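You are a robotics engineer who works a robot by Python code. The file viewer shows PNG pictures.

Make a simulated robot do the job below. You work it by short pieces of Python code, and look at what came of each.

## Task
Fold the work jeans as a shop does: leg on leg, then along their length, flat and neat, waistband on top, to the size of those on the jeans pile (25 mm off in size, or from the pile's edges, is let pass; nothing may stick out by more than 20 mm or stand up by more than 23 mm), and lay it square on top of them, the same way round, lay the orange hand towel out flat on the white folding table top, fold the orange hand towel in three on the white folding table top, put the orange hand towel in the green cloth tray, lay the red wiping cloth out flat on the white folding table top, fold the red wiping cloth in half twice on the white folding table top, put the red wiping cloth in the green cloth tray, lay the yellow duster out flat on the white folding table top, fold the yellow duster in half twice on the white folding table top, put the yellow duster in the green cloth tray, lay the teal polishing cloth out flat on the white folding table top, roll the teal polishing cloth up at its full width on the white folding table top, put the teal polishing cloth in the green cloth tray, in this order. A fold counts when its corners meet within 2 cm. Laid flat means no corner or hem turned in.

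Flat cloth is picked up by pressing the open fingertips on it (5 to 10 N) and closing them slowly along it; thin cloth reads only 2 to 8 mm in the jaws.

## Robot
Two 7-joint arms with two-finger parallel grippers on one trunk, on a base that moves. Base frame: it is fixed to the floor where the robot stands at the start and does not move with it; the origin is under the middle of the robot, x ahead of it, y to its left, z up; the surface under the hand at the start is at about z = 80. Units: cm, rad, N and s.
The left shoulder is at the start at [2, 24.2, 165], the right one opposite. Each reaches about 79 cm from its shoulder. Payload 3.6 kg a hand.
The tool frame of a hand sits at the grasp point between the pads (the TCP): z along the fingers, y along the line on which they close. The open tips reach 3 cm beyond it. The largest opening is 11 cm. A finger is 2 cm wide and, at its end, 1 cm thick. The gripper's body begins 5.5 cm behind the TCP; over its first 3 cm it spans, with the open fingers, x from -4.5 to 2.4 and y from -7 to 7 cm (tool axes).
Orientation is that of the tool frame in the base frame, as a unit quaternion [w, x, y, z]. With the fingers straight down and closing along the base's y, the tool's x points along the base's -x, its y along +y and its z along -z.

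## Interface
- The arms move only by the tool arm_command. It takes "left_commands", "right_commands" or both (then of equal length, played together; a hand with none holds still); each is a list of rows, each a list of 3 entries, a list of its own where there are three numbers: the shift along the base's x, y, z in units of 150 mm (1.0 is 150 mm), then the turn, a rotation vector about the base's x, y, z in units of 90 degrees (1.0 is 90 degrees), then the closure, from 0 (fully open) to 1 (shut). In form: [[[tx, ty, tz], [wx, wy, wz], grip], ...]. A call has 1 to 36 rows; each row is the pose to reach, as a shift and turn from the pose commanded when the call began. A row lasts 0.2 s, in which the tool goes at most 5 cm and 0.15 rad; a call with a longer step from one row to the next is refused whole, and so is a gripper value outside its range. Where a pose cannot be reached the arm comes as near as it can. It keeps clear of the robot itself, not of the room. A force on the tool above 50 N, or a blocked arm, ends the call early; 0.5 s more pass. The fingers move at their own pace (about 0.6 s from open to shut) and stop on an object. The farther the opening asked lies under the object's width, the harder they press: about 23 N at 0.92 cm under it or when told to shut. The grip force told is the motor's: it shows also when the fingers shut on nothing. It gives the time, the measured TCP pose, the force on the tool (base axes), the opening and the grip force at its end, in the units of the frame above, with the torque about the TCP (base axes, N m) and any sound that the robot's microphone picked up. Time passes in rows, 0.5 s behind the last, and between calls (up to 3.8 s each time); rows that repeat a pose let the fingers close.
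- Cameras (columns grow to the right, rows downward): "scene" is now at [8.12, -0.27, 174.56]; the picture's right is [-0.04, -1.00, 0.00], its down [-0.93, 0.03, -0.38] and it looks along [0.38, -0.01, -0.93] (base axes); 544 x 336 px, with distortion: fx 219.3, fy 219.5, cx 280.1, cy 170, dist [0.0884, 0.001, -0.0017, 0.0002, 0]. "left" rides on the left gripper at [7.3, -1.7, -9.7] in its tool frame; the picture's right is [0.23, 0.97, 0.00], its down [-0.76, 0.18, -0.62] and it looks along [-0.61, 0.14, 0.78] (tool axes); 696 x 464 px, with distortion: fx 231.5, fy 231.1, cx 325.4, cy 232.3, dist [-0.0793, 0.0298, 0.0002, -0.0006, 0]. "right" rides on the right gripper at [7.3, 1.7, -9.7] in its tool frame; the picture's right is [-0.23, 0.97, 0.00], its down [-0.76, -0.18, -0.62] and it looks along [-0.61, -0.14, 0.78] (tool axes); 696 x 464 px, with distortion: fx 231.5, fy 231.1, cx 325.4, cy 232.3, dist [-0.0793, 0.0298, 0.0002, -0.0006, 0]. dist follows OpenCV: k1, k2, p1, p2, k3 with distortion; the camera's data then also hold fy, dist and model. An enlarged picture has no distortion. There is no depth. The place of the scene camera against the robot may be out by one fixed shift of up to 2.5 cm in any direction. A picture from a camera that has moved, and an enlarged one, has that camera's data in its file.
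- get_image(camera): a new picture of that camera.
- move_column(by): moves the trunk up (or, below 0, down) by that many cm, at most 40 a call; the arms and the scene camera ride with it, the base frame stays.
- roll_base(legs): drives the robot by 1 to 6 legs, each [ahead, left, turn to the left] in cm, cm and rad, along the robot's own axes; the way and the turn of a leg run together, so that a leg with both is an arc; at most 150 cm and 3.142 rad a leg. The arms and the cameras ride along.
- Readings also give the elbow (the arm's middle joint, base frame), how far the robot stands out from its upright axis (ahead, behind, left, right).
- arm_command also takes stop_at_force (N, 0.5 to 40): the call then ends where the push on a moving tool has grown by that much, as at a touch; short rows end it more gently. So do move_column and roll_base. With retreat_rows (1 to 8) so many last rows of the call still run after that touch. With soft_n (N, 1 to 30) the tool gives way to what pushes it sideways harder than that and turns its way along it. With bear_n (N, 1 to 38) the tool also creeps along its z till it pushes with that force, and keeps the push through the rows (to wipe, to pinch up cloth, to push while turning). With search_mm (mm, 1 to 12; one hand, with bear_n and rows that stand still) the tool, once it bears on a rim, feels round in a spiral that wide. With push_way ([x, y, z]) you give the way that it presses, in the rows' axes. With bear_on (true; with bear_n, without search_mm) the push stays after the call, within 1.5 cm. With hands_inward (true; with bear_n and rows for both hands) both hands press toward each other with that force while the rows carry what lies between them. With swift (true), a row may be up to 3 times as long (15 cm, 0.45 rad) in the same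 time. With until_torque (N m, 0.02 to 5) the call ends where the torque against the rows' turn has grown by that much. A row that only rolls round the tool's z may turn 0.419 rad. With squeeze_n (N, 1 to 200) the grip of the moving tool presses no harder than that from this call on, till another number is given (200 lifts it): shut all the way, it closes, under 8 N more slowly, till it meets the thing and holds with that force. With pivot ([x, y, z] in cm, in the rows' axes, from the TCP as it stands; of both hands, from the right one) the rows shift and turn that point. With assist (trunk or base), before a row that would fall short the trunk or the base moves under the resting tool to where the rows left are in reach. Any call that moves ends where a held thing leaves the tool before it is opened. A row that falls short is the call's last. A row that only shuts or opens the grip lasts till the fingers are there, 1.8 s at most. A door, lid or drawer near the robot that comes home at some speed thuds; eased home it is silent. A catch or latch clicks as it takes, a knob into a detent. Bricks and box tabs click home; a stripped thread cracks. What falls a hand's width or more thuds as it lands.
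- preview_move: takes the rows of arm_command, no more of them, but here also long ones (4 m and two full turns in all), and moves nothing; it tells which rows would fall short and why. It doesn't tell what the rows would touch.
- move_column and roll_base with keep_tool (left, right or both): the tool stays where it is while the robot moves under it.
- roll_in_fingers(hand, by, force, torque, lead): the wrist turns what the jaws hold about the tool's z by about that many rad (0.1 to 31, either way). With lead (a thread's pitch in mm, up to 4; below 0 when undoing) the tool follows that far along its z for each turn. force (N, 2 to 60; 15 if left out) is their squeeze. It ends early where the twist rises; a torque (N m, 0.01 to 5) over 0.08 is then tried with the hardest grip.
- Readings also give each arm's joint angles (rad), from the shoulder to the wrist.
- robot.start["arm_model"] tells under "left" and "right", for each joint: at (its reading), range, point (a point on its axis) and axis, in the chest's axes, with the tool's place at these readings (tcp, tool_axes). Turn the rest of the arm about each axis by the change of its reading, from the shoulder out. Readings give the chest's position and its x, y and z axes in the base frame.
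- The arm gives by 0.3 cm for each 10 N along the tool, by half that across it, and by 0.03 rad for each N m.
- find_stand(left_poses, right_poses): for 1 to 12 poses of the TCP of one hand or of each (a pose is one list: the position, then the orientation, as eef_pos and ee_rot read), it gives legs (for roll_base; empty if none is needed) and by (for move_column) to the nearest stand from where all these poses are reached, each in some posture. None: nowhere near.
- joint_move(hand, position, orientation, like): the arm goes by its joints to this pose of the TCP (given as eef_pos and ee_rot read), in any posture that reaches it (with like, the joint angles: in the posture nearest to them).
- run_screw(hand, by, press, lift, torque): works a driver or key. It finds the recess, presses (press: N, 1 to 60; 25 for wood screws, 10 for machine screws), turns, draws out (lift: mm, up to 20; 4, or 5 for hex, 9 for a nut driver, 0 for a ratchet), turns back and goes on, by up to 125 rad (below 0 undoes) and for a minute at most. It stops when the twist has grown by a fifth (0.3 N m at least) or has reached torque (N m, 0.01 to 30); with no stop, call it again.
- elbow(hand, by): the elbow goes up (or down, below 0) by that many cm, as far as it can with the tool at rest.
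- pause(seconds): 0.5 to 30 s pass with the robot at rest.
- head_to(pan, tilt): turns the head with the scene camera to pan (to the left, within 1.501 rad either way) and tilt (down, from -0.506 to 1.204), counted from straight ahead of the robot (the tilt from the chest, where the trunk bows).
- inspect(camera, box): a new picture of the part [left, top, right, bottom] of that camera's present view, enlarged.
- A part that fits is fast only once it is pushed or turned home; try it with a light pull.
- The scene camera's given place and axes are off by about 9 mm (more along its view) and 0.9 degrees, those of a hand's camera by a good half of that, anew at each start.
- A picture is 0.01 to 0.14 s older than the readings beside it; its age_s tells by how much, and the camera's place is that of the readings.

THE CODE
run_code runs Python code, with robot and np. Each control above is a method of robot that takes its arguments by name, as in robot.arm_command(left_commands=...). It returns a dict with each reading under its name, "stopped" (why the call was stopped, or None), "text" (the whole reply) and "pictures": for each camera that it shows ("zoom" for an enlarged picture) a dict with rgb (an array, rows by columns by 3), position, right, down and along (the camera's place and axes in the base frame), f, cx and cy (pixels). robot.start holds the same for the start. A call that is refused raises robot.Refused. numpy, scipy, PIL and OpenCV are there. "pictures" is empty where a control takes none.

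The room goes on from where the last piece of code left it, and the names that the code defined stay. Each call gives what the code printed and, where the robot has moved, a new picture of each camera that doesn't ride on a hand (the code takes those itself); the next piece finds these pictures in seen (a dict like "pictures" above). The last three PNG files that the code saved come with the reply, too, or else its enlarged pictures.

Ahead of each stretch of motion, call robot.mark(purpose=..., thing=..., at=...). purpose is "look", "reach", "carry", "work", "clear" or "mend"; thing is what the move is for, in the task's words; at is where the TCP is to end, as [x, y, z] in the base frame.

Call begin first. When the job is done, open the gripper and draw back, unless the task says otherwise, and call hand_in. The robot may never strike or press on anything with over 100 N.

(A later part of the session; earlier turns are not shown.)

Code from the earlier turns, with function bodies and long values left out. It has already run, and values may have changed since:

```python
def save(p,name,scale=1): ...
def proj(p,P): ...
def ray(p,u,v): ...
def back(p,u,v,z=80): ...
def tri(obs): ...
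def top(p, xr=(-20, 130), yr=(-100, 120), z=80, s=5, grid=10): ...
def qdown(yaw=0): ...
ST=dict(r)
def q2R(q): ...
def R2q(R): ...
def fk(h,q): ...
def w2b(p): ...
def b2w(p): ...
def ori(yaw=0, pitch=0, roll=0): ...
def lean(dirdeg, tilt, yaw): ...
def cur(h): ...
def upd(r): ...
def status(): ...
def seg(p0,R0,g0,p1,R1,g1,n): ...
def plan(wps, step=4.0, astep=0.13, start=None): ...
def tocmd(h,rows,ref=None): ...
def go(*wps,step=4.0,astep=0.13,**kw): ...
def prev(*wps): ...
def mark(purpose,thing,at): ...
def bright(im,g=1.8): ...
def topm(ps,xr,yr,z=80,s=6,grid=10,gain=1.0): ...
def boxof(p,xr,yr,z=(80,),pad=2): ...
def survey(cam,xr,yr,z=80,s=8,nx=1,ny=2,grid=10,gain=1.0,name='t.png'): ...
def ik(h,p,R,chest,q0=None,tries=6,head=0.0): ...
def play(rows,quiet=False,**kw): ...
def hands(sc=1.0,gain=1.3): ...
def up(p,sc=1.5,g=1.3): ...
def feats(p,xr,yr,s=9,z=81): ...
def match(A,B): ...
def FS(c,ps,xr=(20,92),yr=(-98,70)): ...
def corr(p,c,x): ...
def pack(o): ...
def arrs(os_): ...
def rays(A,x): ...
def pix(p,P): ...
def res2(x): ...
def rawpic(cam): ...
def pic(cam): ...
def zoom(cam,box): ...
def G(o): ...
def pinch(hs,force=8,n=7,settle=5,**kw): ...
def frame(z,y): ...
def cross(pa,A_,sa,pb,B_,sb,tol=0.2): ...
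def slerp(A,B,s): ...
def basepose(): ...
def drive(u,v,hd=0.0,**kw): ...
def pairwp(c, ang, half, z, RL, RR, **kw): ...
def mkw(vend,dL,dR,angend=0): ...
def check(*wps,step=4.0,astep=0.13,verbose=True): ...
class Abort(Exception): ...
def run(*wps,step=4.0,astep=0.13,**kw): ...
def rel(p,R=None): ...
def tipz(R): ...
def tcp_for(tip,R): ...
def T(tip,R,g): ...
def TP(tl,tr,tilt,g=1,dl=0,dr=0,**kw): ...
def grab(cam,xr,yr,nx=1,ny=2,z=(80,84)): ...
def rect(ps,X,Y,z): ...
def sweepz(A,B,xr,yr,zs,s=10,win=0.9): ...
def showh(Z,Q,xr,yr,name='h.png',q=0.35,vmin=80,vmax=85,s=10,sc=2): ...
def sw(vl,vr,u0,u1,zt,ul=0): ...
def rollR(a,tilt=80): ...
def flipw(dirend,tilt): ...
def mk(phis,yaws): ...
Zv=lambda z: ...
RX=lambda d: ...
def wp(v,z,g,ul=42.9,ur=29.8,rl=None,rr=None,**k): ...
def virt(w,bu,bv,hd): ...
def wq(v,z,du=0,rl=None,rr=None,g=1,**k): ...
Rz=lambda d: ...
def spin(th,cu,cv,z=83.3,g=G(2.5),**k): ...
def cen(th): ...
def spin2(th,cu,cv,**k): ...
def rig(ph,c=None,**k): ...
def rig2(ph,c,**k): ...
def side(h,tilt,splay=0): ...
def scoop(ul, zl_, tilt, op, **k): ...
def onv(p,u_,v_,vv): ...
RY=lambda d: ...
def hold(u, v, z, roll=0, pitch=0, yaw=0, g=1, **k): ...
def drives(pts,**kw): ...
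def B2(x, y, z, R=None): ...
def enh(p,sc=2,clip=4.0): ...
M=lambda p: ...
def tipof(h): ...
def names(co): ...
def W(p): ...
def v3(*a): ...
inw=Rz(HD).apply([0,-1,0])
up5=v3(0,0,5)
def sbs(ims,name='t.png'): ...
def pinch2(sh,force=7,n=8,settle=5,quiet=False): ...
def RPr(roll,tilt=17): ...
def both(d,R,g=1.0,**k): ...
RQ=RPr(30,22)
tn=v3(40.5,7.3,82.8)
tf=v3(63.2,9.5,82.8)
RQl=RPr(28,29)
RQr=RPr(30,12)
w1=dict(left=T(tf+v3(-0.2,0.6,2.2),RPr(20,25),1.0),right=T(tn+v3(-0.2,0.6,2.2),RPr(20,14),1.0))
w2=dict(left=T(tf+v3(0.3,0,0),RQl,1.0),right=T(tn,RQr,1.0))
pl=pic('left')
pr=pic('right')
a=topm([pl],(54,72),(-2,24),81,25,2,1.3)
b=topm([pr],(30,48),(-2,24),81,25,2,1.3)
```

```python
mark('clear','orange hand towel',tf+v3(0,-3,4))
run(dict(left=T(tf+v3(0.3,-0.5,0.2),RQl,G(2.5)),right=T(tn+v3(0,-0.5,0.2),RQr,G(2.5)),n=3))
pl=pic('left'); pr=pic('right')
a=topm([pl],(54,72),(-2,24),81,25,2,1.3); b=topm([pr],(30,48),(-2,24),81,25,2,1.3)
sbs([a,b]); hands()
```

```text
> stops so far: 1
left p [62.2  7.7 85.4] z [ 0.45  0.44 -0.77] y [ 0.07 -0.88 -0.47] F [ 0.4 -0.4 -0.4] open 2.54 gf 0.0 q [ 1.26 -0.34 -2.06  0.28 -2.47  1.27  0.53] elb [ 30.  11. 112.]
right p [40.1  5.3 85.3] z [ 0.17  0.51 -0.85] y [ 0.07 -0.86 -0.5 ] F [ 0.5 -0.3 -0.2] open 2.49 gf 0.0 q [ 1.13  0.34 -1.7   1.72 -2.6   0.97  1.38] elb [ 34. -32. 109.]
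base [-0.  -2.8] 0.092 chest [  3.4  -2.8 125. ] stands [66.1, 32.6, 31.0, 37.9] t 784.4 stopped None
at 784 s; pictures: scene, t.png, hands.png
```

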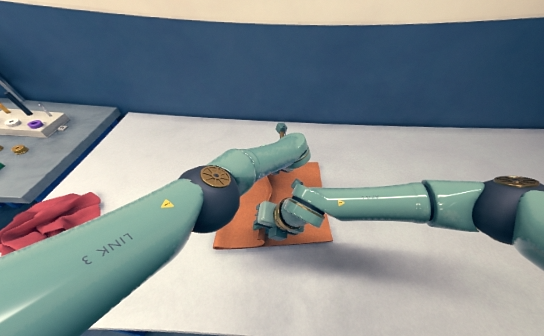

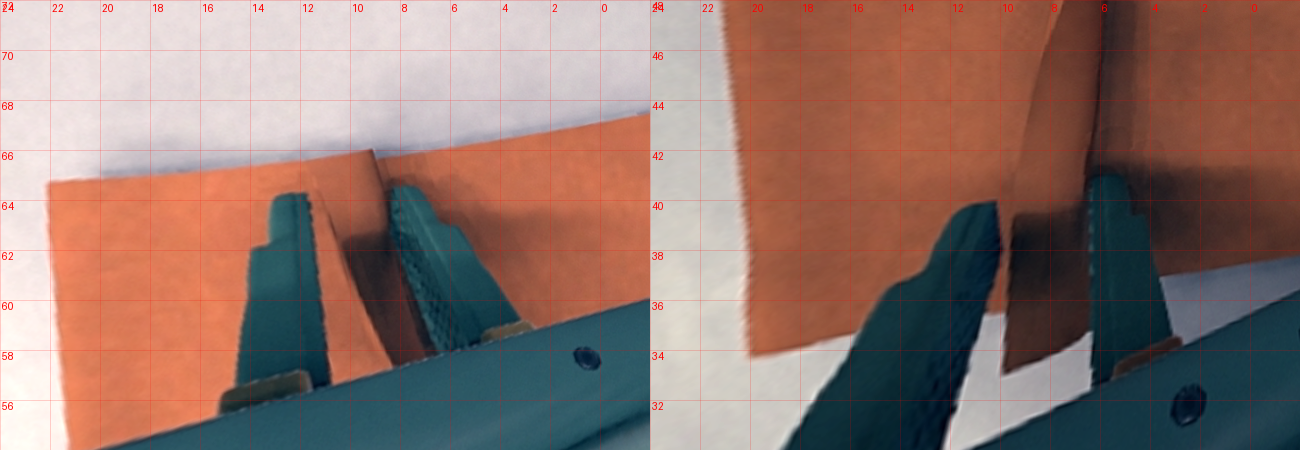

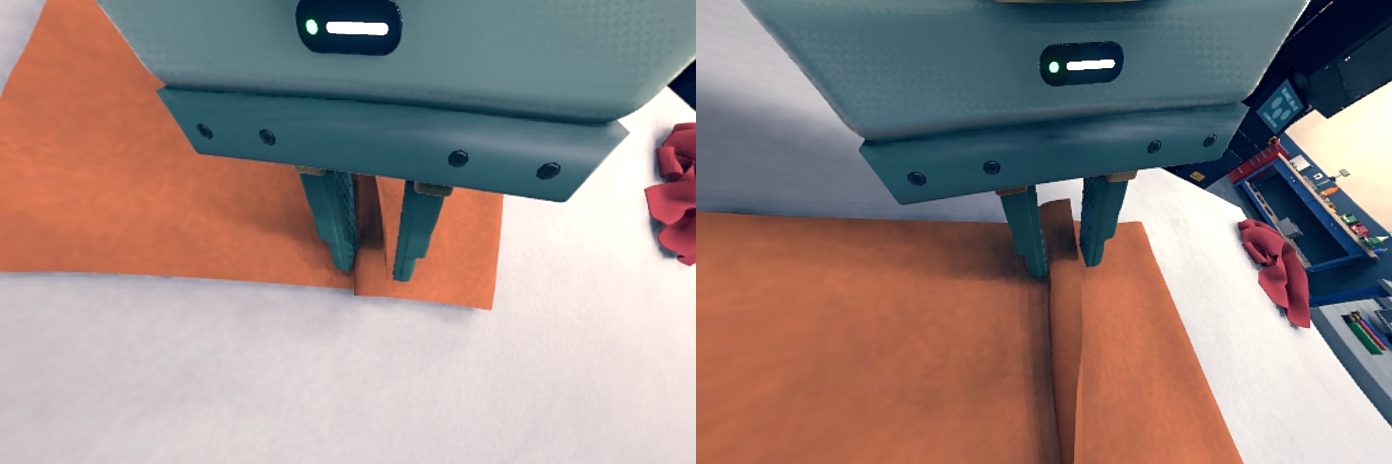

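```python
mark('work','orange hand towel',tf+v3(0,-7,2))
RSl=RPr(5,29); RSr=RPr(5,12)
a_n=v3(40.5,7.2,81.7); a_f=v3(63.3,9.4,81.9)
w1=dict(left=T(a_f,RSl,G(3.8)),right=T(a_n,RSr,G(3.8)))
w2=dict(left=T(a_f+inw*7,RSl,G(3.8)),right=T(a_n+inw*7,RSr,G(3.8)),step=1.5)
w3=dict(left=T(a_f+inw*8+v3(-1,0,7),RPr(0,29),G(4)),right=T(a_n+inw*8+v3(0,0,7),RPr(0,12),G(4)))
run(w1,w2,w3,step=3)
pl=pic('left'); pr=pic('right')
a=topm([pl],(50,72),(-14,24),80.8,18,2,1.3); b=topm([pr],(30,52),(-14,24),80.8,18,2,1.3)
sbs([a,b]); hands()
```

```text
> stops so far: 1
left p [61.5  1.2 91.5] z [ 0.48  0.04 -0.87] y [ 0.08 -1.   -0.  ] F [ 0.2 -0.5  0. ] open 4.05 gf 0.1 q [ 1.47 -0.03 -1.85  0.97 -2.42  1.19  0.92] elb [ 34.  20. 118.]
right p [40.4 -0.8 91.6] z [ 0.21  0.01 -0.98] y [ 0.08 -1.    0.  ] F [ 0.2  0.5 -0.8] open 4.02 gf 0.0 q [ 1.53  0.24 -1.89  1.83 -2.48  1.54  1.27] elb [ 38. -28. 119.]
base [-0.  -2.8] 0.092 chest [  3.4  -2.8 124.9] stands [65.0, 32.6, 29.9, 34.7] t 787.6 stopped None
at 788 s; pictures: scene, t.png, hands.png
```

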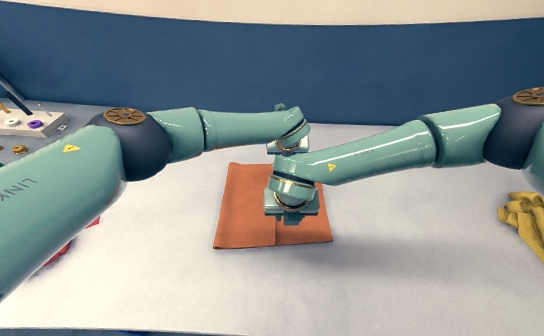

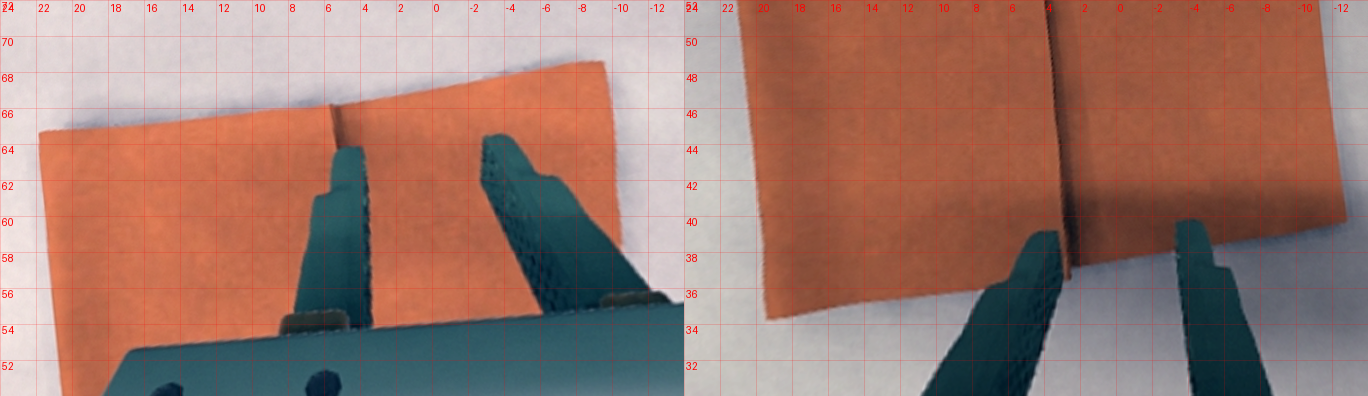

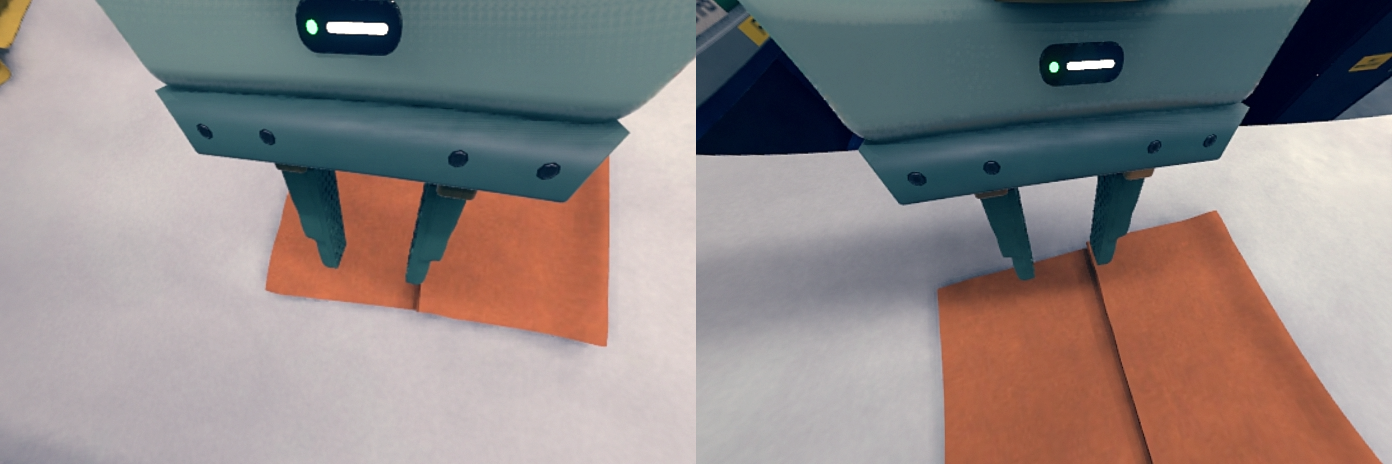

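```python
RLd=ori(95); RRd=lean(5,8,185)
ax=v3(-0.09,1,0); ax/=np.linalg.norm(ax)
pL=v3(49.7,14.6,82.0); pR=v3(51.6,-5,81.5)
mark('mend','orange hand towel',pL+v3(0,0,3))
w1=dict(left=T(v3(56,13,90),slerp(cur('left')[1],RLd,0.5),G(6)),right=T(v3(42,-6,89),RRd,G(4)))
w2=dict(left=T(pL+v3(0,0,4),RLd,G(8)),right=T(pR+v3(0,0,4),RRd,G(4)))
w3=dict(left=T(pL,RLd,G(8)),right=T(pR,RRd,G(4)),step=2)
run(w1,w2,w3)
l,r=cur('left'),cur('right')
go(dict(left=(l[0],l[1],G(8)),right=(r[0],r[1],G(4)),n=7),dict(left=(l[0]+ax*2.2,l[1],G(8)),right=(r[0],r[1],G(4)),n=6),dict(left=(),right=(),n=1),bear_n=3.5)
print(tipof('left'),tipof('right'))
survey('scene',(28,74),(-20,30),z=80.8,s=18,nx=1,ny=1,grid=2,gain=1.1); hands()
```

```text
> stops so far: 1
left p [49.8 14.5 84.9] z [-0.01  0.   -1.  ] y [-1.   -0.08  0.01] F [-0.  -0.9 -0.5] open 7.99 gf 0.0 q [ 1.53  0.33 -2.08  1.3  -1.87  1.19 -0.91] elb [ 33.  32. 119.]
right p [51.2 -5.  84.6] z [ 0.14  0.01 -0.99] y [ 0.09 -1.    0.  ] F [-0.5 -0.   0.3] open 4.02 gf 0.1 q [ 1.39  0.25 -1.86  1.32 -2.27  1.31  0.84] elb [ 37. -29. 115.]
base [-0.  -2.8] 0.092 chest [  3.4  -2.8 124.9] stands [59.4, 32.6, 39.8, 36.6] t 791.4 stopped None
  > stops so far: 1
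left p [49.4 16.5 83.8] z [-0. -0. -1.] y [-1.   -0.08  0.  ] F [ 1.1 -3.   3. ] open 7.98 gf 0.1 q [ 1.51  0.38 -2.08  1.29 -1.87  1.16 -0.94] elb [ 32.  33. 119.]
right p [51.4 -5.  83.5] z [ 0.14  0.01 -0.99] y [ 0.09 -1.   -0.  ] F [-0.8  0.4  2.9] open 4.04 gf 0.5 q [ 1.36  0.24 -1.86  1.28 -2.27  1.29  0.83] elb [ 37. -29. 115.]
base [-0.  -2.8] 0.092 chest [  3.4  -2.8 124.9] stands [59.6, 32.6, 41.0, 36.2] t 794.5 stopped None
[49.35490098 16.53371122 80.79001199] [51.78499444 -4.93498171 80.54928469]
at 795 s; pictures: scene, t.png, hands.png
```

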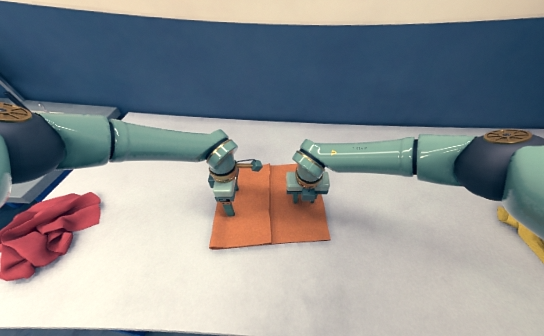

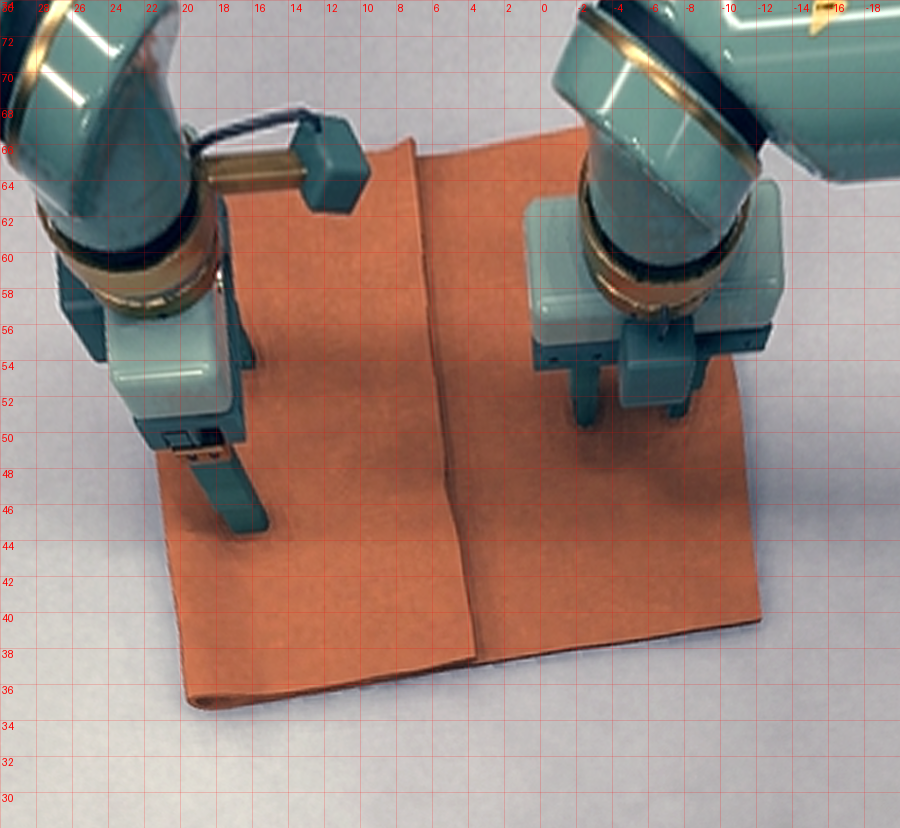

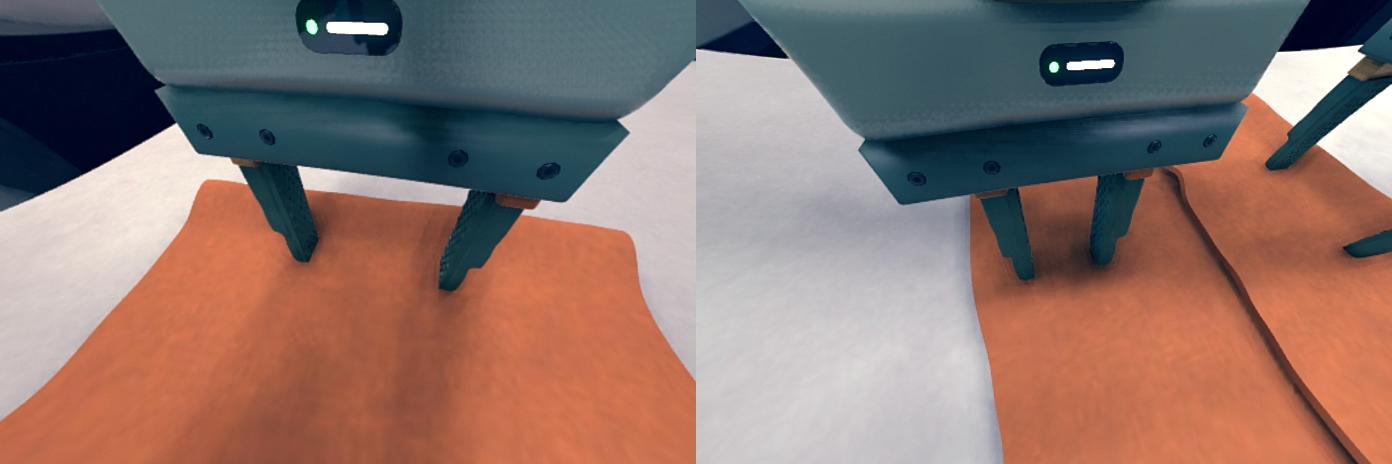

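```python
l,r=cur('left'),cur('right')
go(dict(left=(l[0],l[1],G(8)),right=(r[0],r[1],G(4)),n=1),dict(left=(l[0]+ax*2.0,l[1],G(8)),right=(r[0],r[1],G(4)),n=6),dict(left=(),right=(),n=1),bear_n=3.5)
print(tipof('left'),tipof('right'))
survey('scene',(28,74),(-20,30),z=80.8,s=18,nx=1,ny=1,grid=2,gain=1.1); hands()
```

```text
> stops so far: 1
left p [49.2 18.7 83.7] z [-0. -0. -1.] y [-1.   -0.08  0.  ] F [ 0.7 -2.7  3.4] open 7.99 gf 0.1 q [ 1.52  0.42 -2.09  1.31 -1.87  1.14 -0.96] elb [ 31.  35. 119.]
right p [51.4 -5.  83.5] z [ 0.14  0.01 -0.99] y [ 0.09 -1.   -0.  ] F [-0.6  1.1  4.2] open 4.04 gf 0.4 q [ 1.36  0.24 -1.86  1.28 -2.27  1.28  0.83] elb [ 37. -29. 115.]
base [-0.  -2.8] 0.092 chest [  3.4  -2.8 124.9] stands [59.6, 32.6, 42.5, 36.2] t 796.4 stopped None
[49.17507802 18.66853293 80.72001199] [51.7789909  -4.93375798 80.53846562]
at 796 s; pictures: scene, t.png, hands.png
```

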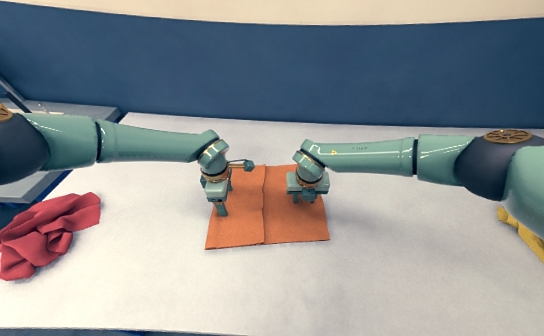

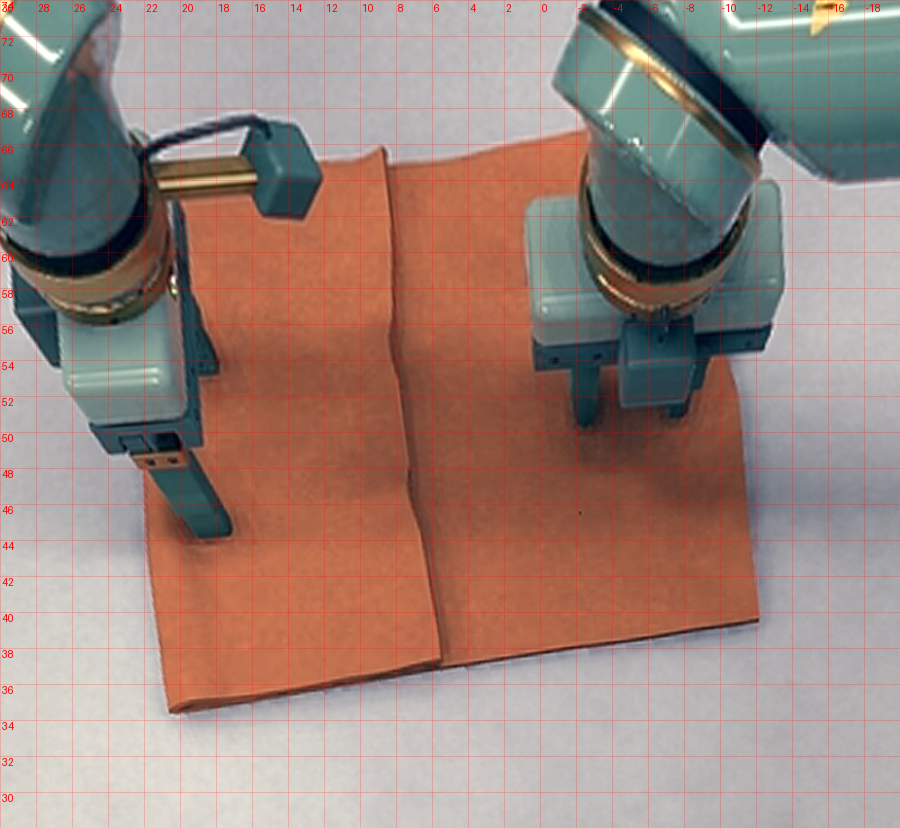

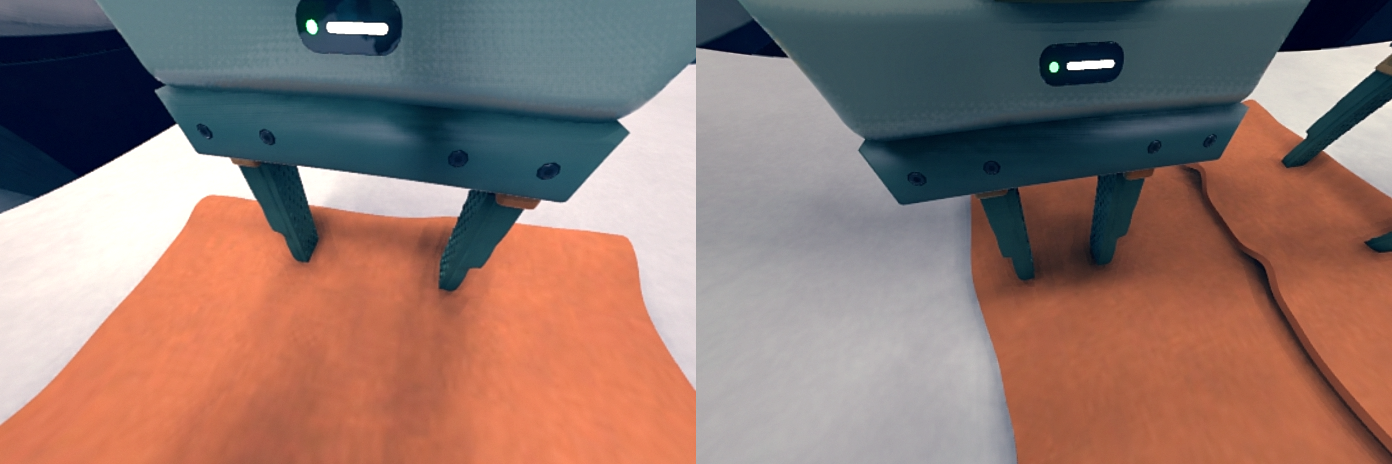

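```python
HD=6.0
inw=Rz(HD).apply([0,1,0])
RPn=Rz(HD)*RX(6)*lean(0,14,180); RPf=Rz(HD)*RX(6)*lean(0,24,180)
cn=v3(43.6,-12.3,80.4)+inw*1.6; cf=v3(65.7,-9.9,80.4)+inw*1.6
mark('reach','orange hand towel',cf+v3(0,0,3))
l,r=tipof('left'),tipof('right')
w0=dict(left=T(l+v3(0,0,3),RLd,G(8)),right=T(r+v3(0,0,1.5),RRd,G(4)))
w1=dict(left=T(v3(45,9,87),slerp(RLd,RPn,0.5),G(5)),right=T(cf+up5+v3(-2,0,0),RPf,G(4)))
w2=dict(left=T(cn+up5,RPn,G(4)),right=T(cf+up5,RPf,G(4)))
print(check(w0,w1,w2,dict(left=T(cn,RPn,G(4)),right=T(cf,RPf,G(4)))))
run(w0,w1,w2)
pl=pic('left'); pr=pic('right')
a=topm([pr],(54,72),(-16,26),80.6,17,2,1.3); b=topm([pl],(32,50),(-16,26),80.6,17,2,1.3)
sbs([a,b]); survey('scene',(28,74),(-20,30),z=80.8,s=18,nx=1,ny=1,grid=2,gain=1.1,name='a.png')
```

```text
True
  > stops so far: 1
left p [ 42.6 -10.9  88.2] z [ 0.23  0.13 -0.97] y [ 0.11 -0.99 -0.1 ] F [ 0.6 -0.2  0.4] open 3.97 gf 0.0 q [ 1.4  -0.26 -1.9   1.21 -2.46  1.62  1.13] elb [ 32.  13. 116.]
right p [64.5 -8.8 88. ] z [ 0.39  0.13 -0.91] y [ 0.1  -0.99 -0.1 ] F [-0.1 -0.3 -0.1] open 4.02 gf 0.0 q [ 1.38  0.28 -1.73  1.02 -2.25  1.02  0.66] elb [ 37. -30. 115.]
base [-0.  -2.8] 0.092 chest [  3.4  -2.7 124.9] stands [68.4, 32.6, 30.8, 37.3] t 800.0 stopped None
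at 800 s; pictures: scene, t.png, a.png
```

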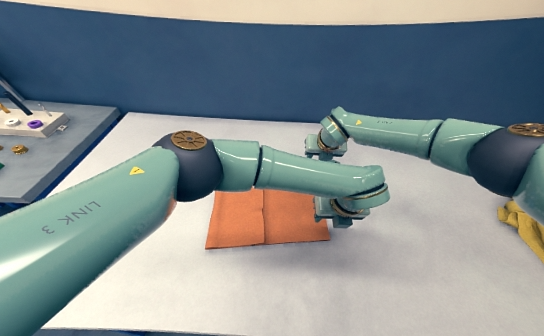

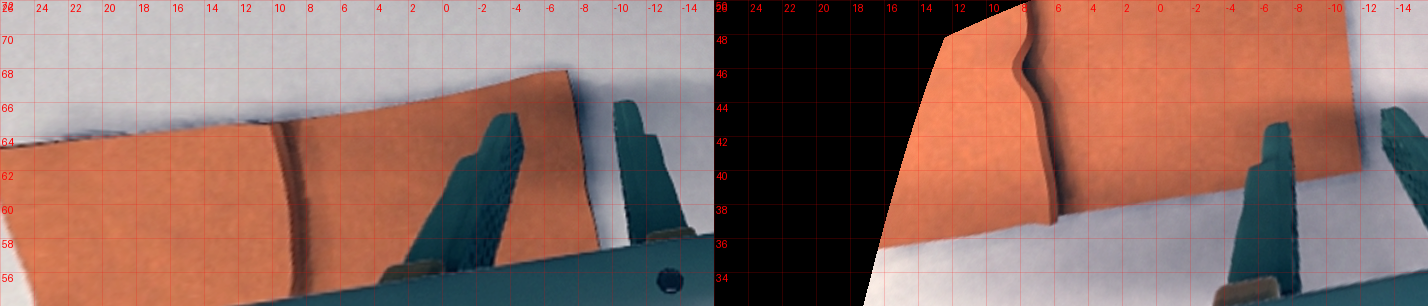

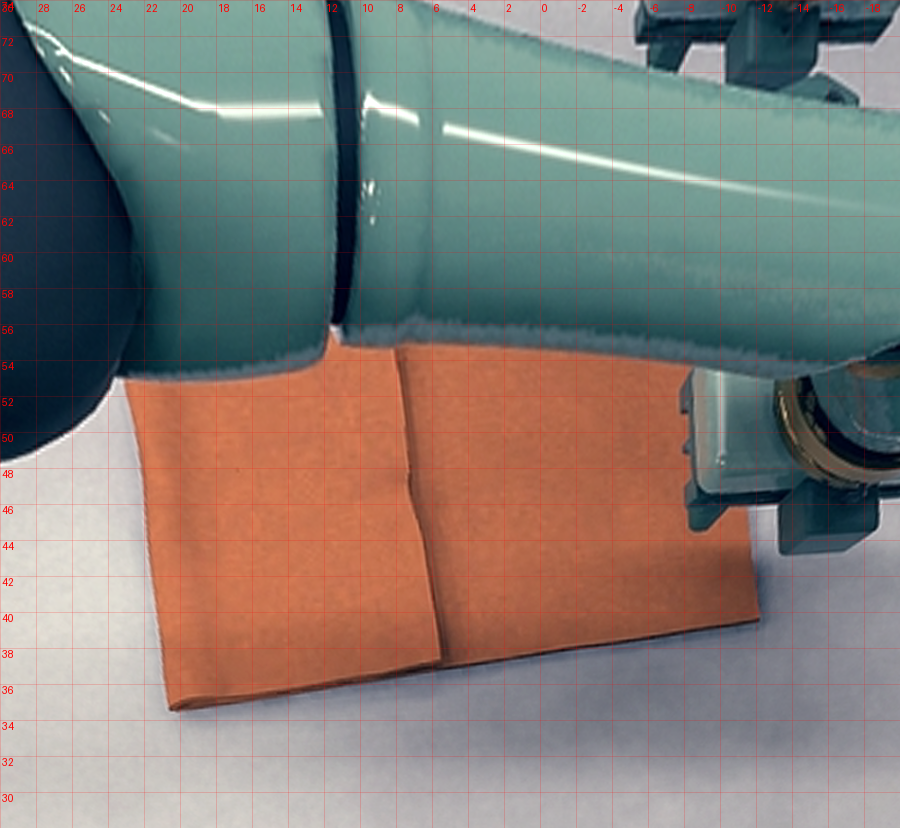

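```python
HD=8.0; inw=Rz(HD).apply([0,1,0])
RPn=Rz(HD)*RX(6)*lean(0,14,180); RPf=Rz(HD)*RX(6)*lean(0,24,180)
OP=3.6
cn=v3(43.5,-11.7,81.4)+inw*(OP/2-0.4); cf=v3(64.9,-7.95,81.5)+inw*(OP/2-0.4)
run(dict(left=T(cn,RPn,G(OP)),right=T(cf,RPf,G(OP))),step=2)
pinch2({'left':inw*1.5,'right':inw*1.5},force=7)
tl,tr=tipof('left'),tipof('right'); print(tl,tr)
if 0.25<ST['left_opening'] and 0.25<ST['right_opening']:
    mark('work','orange hand towel',(62,18,85))
    def both(d,roll,g=1.0,**k): return dict(left=T(tl+d,Rz(HD)*RX(roll)*lean(0,14,180),g),right=T(tr+d,Rz(HD)*RX(roll)*lean(0,24,180),g),**k)
    run(both(inw*0.6+v3(0,0,1.8),6,n=2),both(inw*2+v3(0,0,4),2),both(inw*4+v3(0,0,6),-3),step=2)
hands()
```

```text
> stops so far: 1
left p [ 42.7 -10.8  84.5] z [ 0.22  0.14 -0.97] y [ 0.13 -0.99 -0.11] F [-0.8  0.4  0.4] open 3.57 gf 0.0 q [ 1.32 -0.3  -1.93  1.09 -2.48  1.56  1.14] elb [ 31.  12. 114.]
right p [63.5 -6.9 84.1] z [ 0.39  0.15 -0.91] y [ 0.14 -0.99 -0.1 ] F [0.1 0.5 0. ] open 3.64 gf 0.1 q [ 1.3   0.21 -1.73  0.92 -2.26  0.94  0.65] elb [ 37. -28. 113.]
base [-0.  -2.8] 0.092 chest [  3.4  -2.8 124.9] stands [67.7, 32.6, 30.8, 35.1] t 801.3 stopped None
  > stops so far: 1
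left p [42.7 -9.2 83.4] z [ 0.23  0.13 -0.96] y [ 0.13 -0.99 -0.1 ] F [ 2.  -1.1  7.8] open 0.38 gf 23.3 q [ 1.31 -0.25 -1.94  1.14 -2.5   1.53  1.17] elb [ 31.  14. 113.]
right p [63.7 -5.4 83.3] z [ 0.39  0.15 -0.91] y [ 0.14 -0.99 -0.11] F [-2.4 -1.8  8.4] open 0.67 gf 5.4 q [ 1.27  0.13 -1.71  0.8  -2.23  0.92  0.61] elb [ 36. -26. 113.]
base [-0.  -2.8] 0.092 chest [  3.3  -2.7 124.9] stands [68.1, 32.6, 30.6, 32.6] t 804.5 stopped None
[43.4320175  -8.81765775 80.51831587] [64.87224019 -4.91657362 80.54659787]
  > stops so far: 1
left p [42.2 -4.8 89. ] z [ 0.24 -0.02 -0.97] y [ 0.13 -0.99  0.05] F [ 0.6 -0.3 -0.4] open 0.39 gf 22.9 q [ 1.42  0.05 -1.85  1.58 -2.53  1.51  1.3 ] elb [ 33.  23. 116.]
right p [63.  -1.  89.1] z [ 0.41  0.01 -0.91] y [ 0.14 -0.99  0.05] F [ 0.1  0.3 -0.6] open 0.27 gf 23.1 q [ 1.42  0.02 -1.82  0.86 -2.32  1.17  0.66] elb [ 37. -22. 117.]
base [-0.  -2.8] 0.092 chest [  3.4  -2.6 124.9] stands [67.7, 32.6, 30.4, 30.1] t 806.2 stopped None
at 806 s; pictures: scene, hands.png
```

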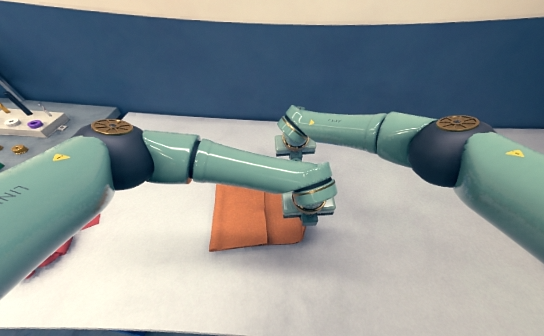

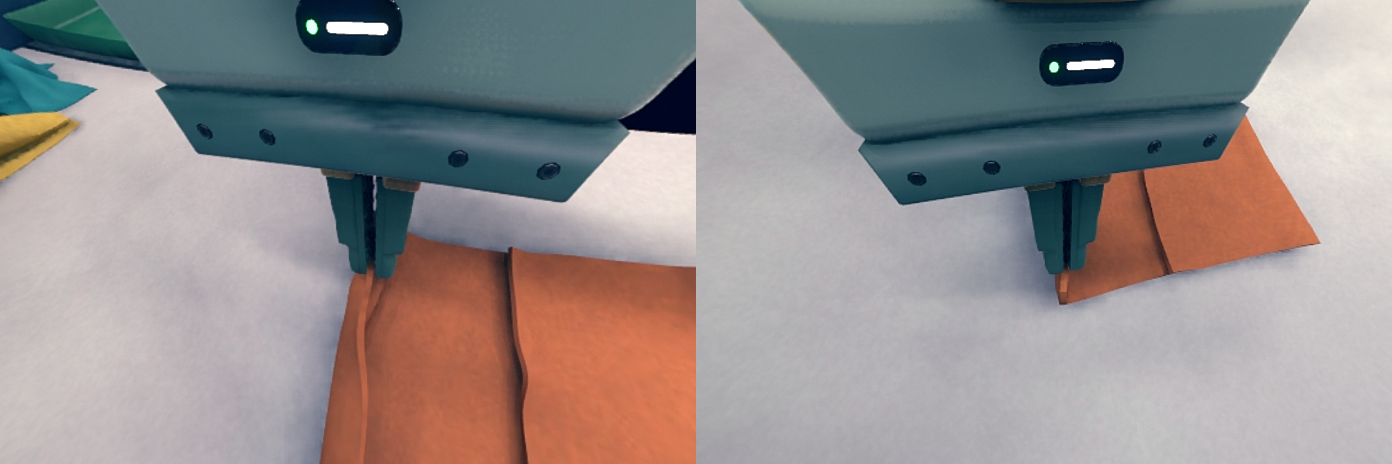

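```python
zl=zoom('left',[250,100,400,250]); zr=zoom('right',[260,120,400,250])
sbs([enh(zl,1,2),enh(zr,1,2)],'a.png')
pl=pic('left'); pr=pic('right')
a=topm([pr],(52,72),(-10,28),80.8,18,2,1.3); b=topm([pl],(30,50),(-10,28),80.8,18,2,1.3)
sbs([a,b],'b.png'); survey('scene',(28,74),(-20,30),z=80.8,s=18,nx=1,ny=1,grid=2,gain=1.1)
```

```text
at 806 s; pictures: a.png, b.png, t.png
```

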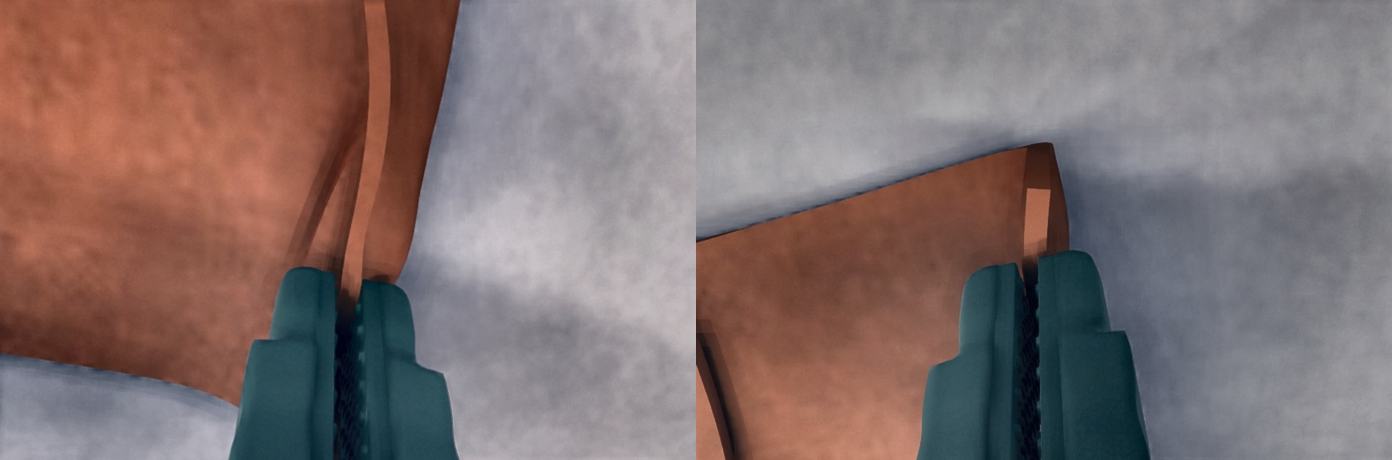

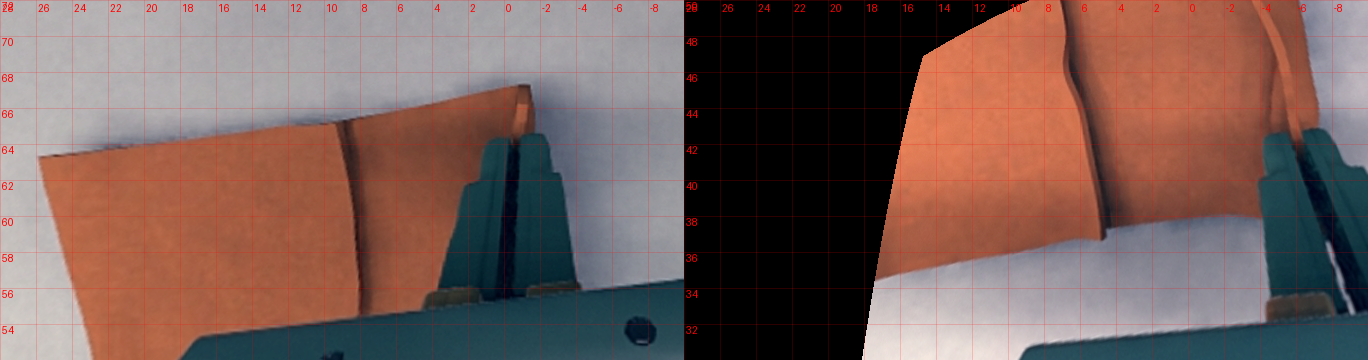

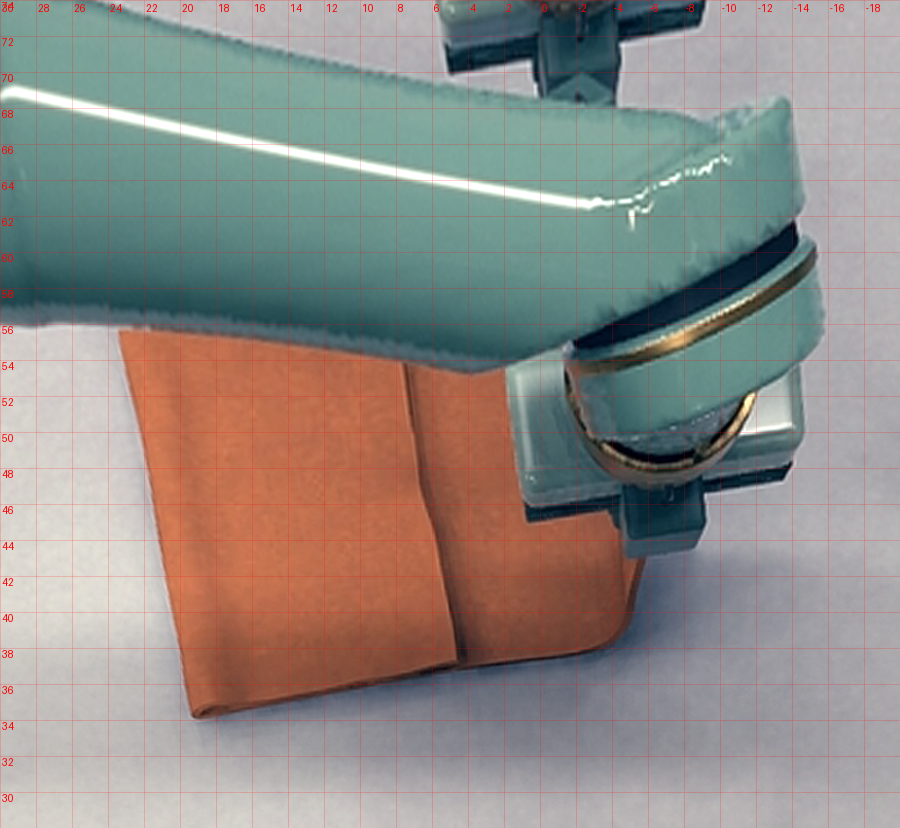

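```python
drive(-3.0,16.0,5.3)
pl=pic('left'); pr=pic('right')
a=topm([pr],(52,72),(-2,30),81.2,20,2,1.3); b=topm([pl],(30,50),(-2,30),81.2,20,2,1.3)
sbs([a,b],'b.png'); survey('scene',(28,74),(-10,40),z=81.0,s=18,nx=1,ny=1,grid=2,gain=1.1)
print(tipof('left'),tipof('right'))
```

```text
left p [39.3 14.4 89.1] z [ 0.24 -0.02 -0.97] y [ 0.13 -0.99  0.05] F [0.1 0.6 0. ] open 0.39 gf 23.5 q [ 1.42  0.05 -1.85  1.58 -2.53  1.51  1.3 ] elb [ 31.  42. 116.]
right p [60.2 18.1 89.1] z [ 0.41  0.01 -0.91] y [ 0.14 -0.99  0.05] F [-0.2 -1.2 -0.5] open 0.27 gf 22.5 q [ 1.42  0.01 -1.82  0.84 -2.31  1.17  0.66] elb [ 34.  -2. 116.]
base [-3.3 16. ] 0.086 chest [  0.5  16.5 125. ] stands [67.8, 32.2, 30.5, 30.0] t 808.3 stopped None
[39.98363695 14.30705191 86.16080943] [61.46693884 18.13334432 86.38126731]
at 808 s; pictures: scene, b.png, t.png
```

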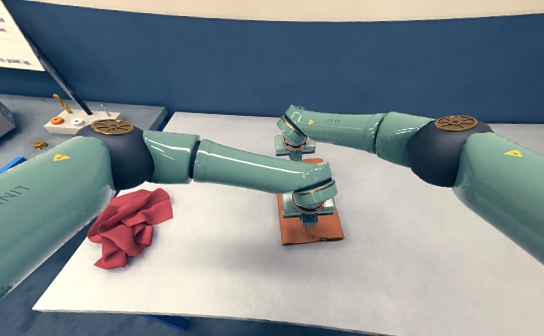

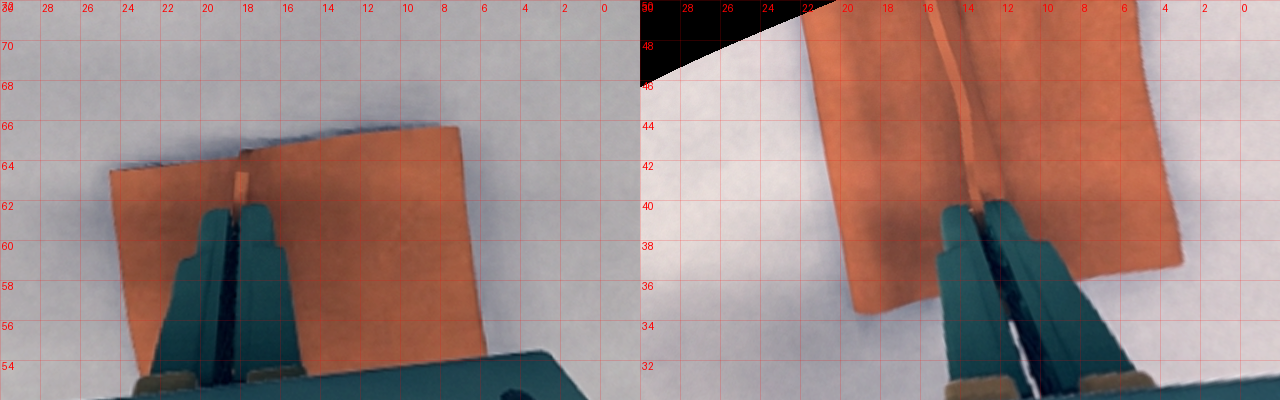

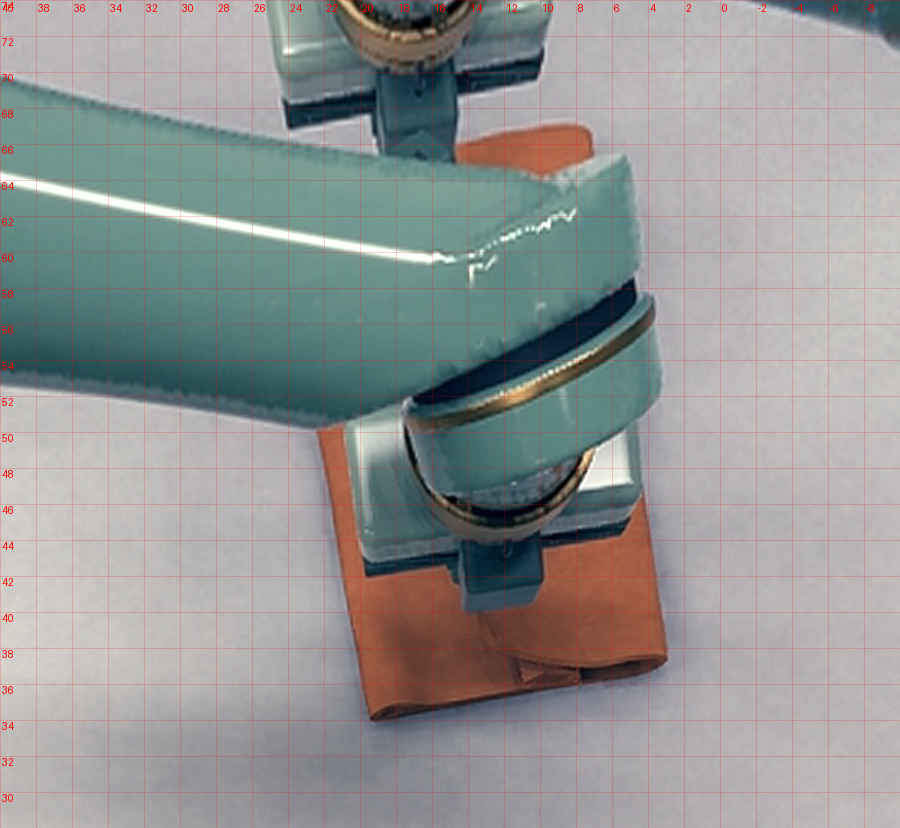

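```python
ps=pic('scene'); zs=zoom('scene',boxof(ps,(32,46),(0,22),(80,86))); enh(zs,2.4,2.5).save('a.png')
zl=zoom('left',[230,150,420,300]); enh(zl,2,2.5).save('b.png')
```

```text
at 808 s; pictures: a.png, b.png
```

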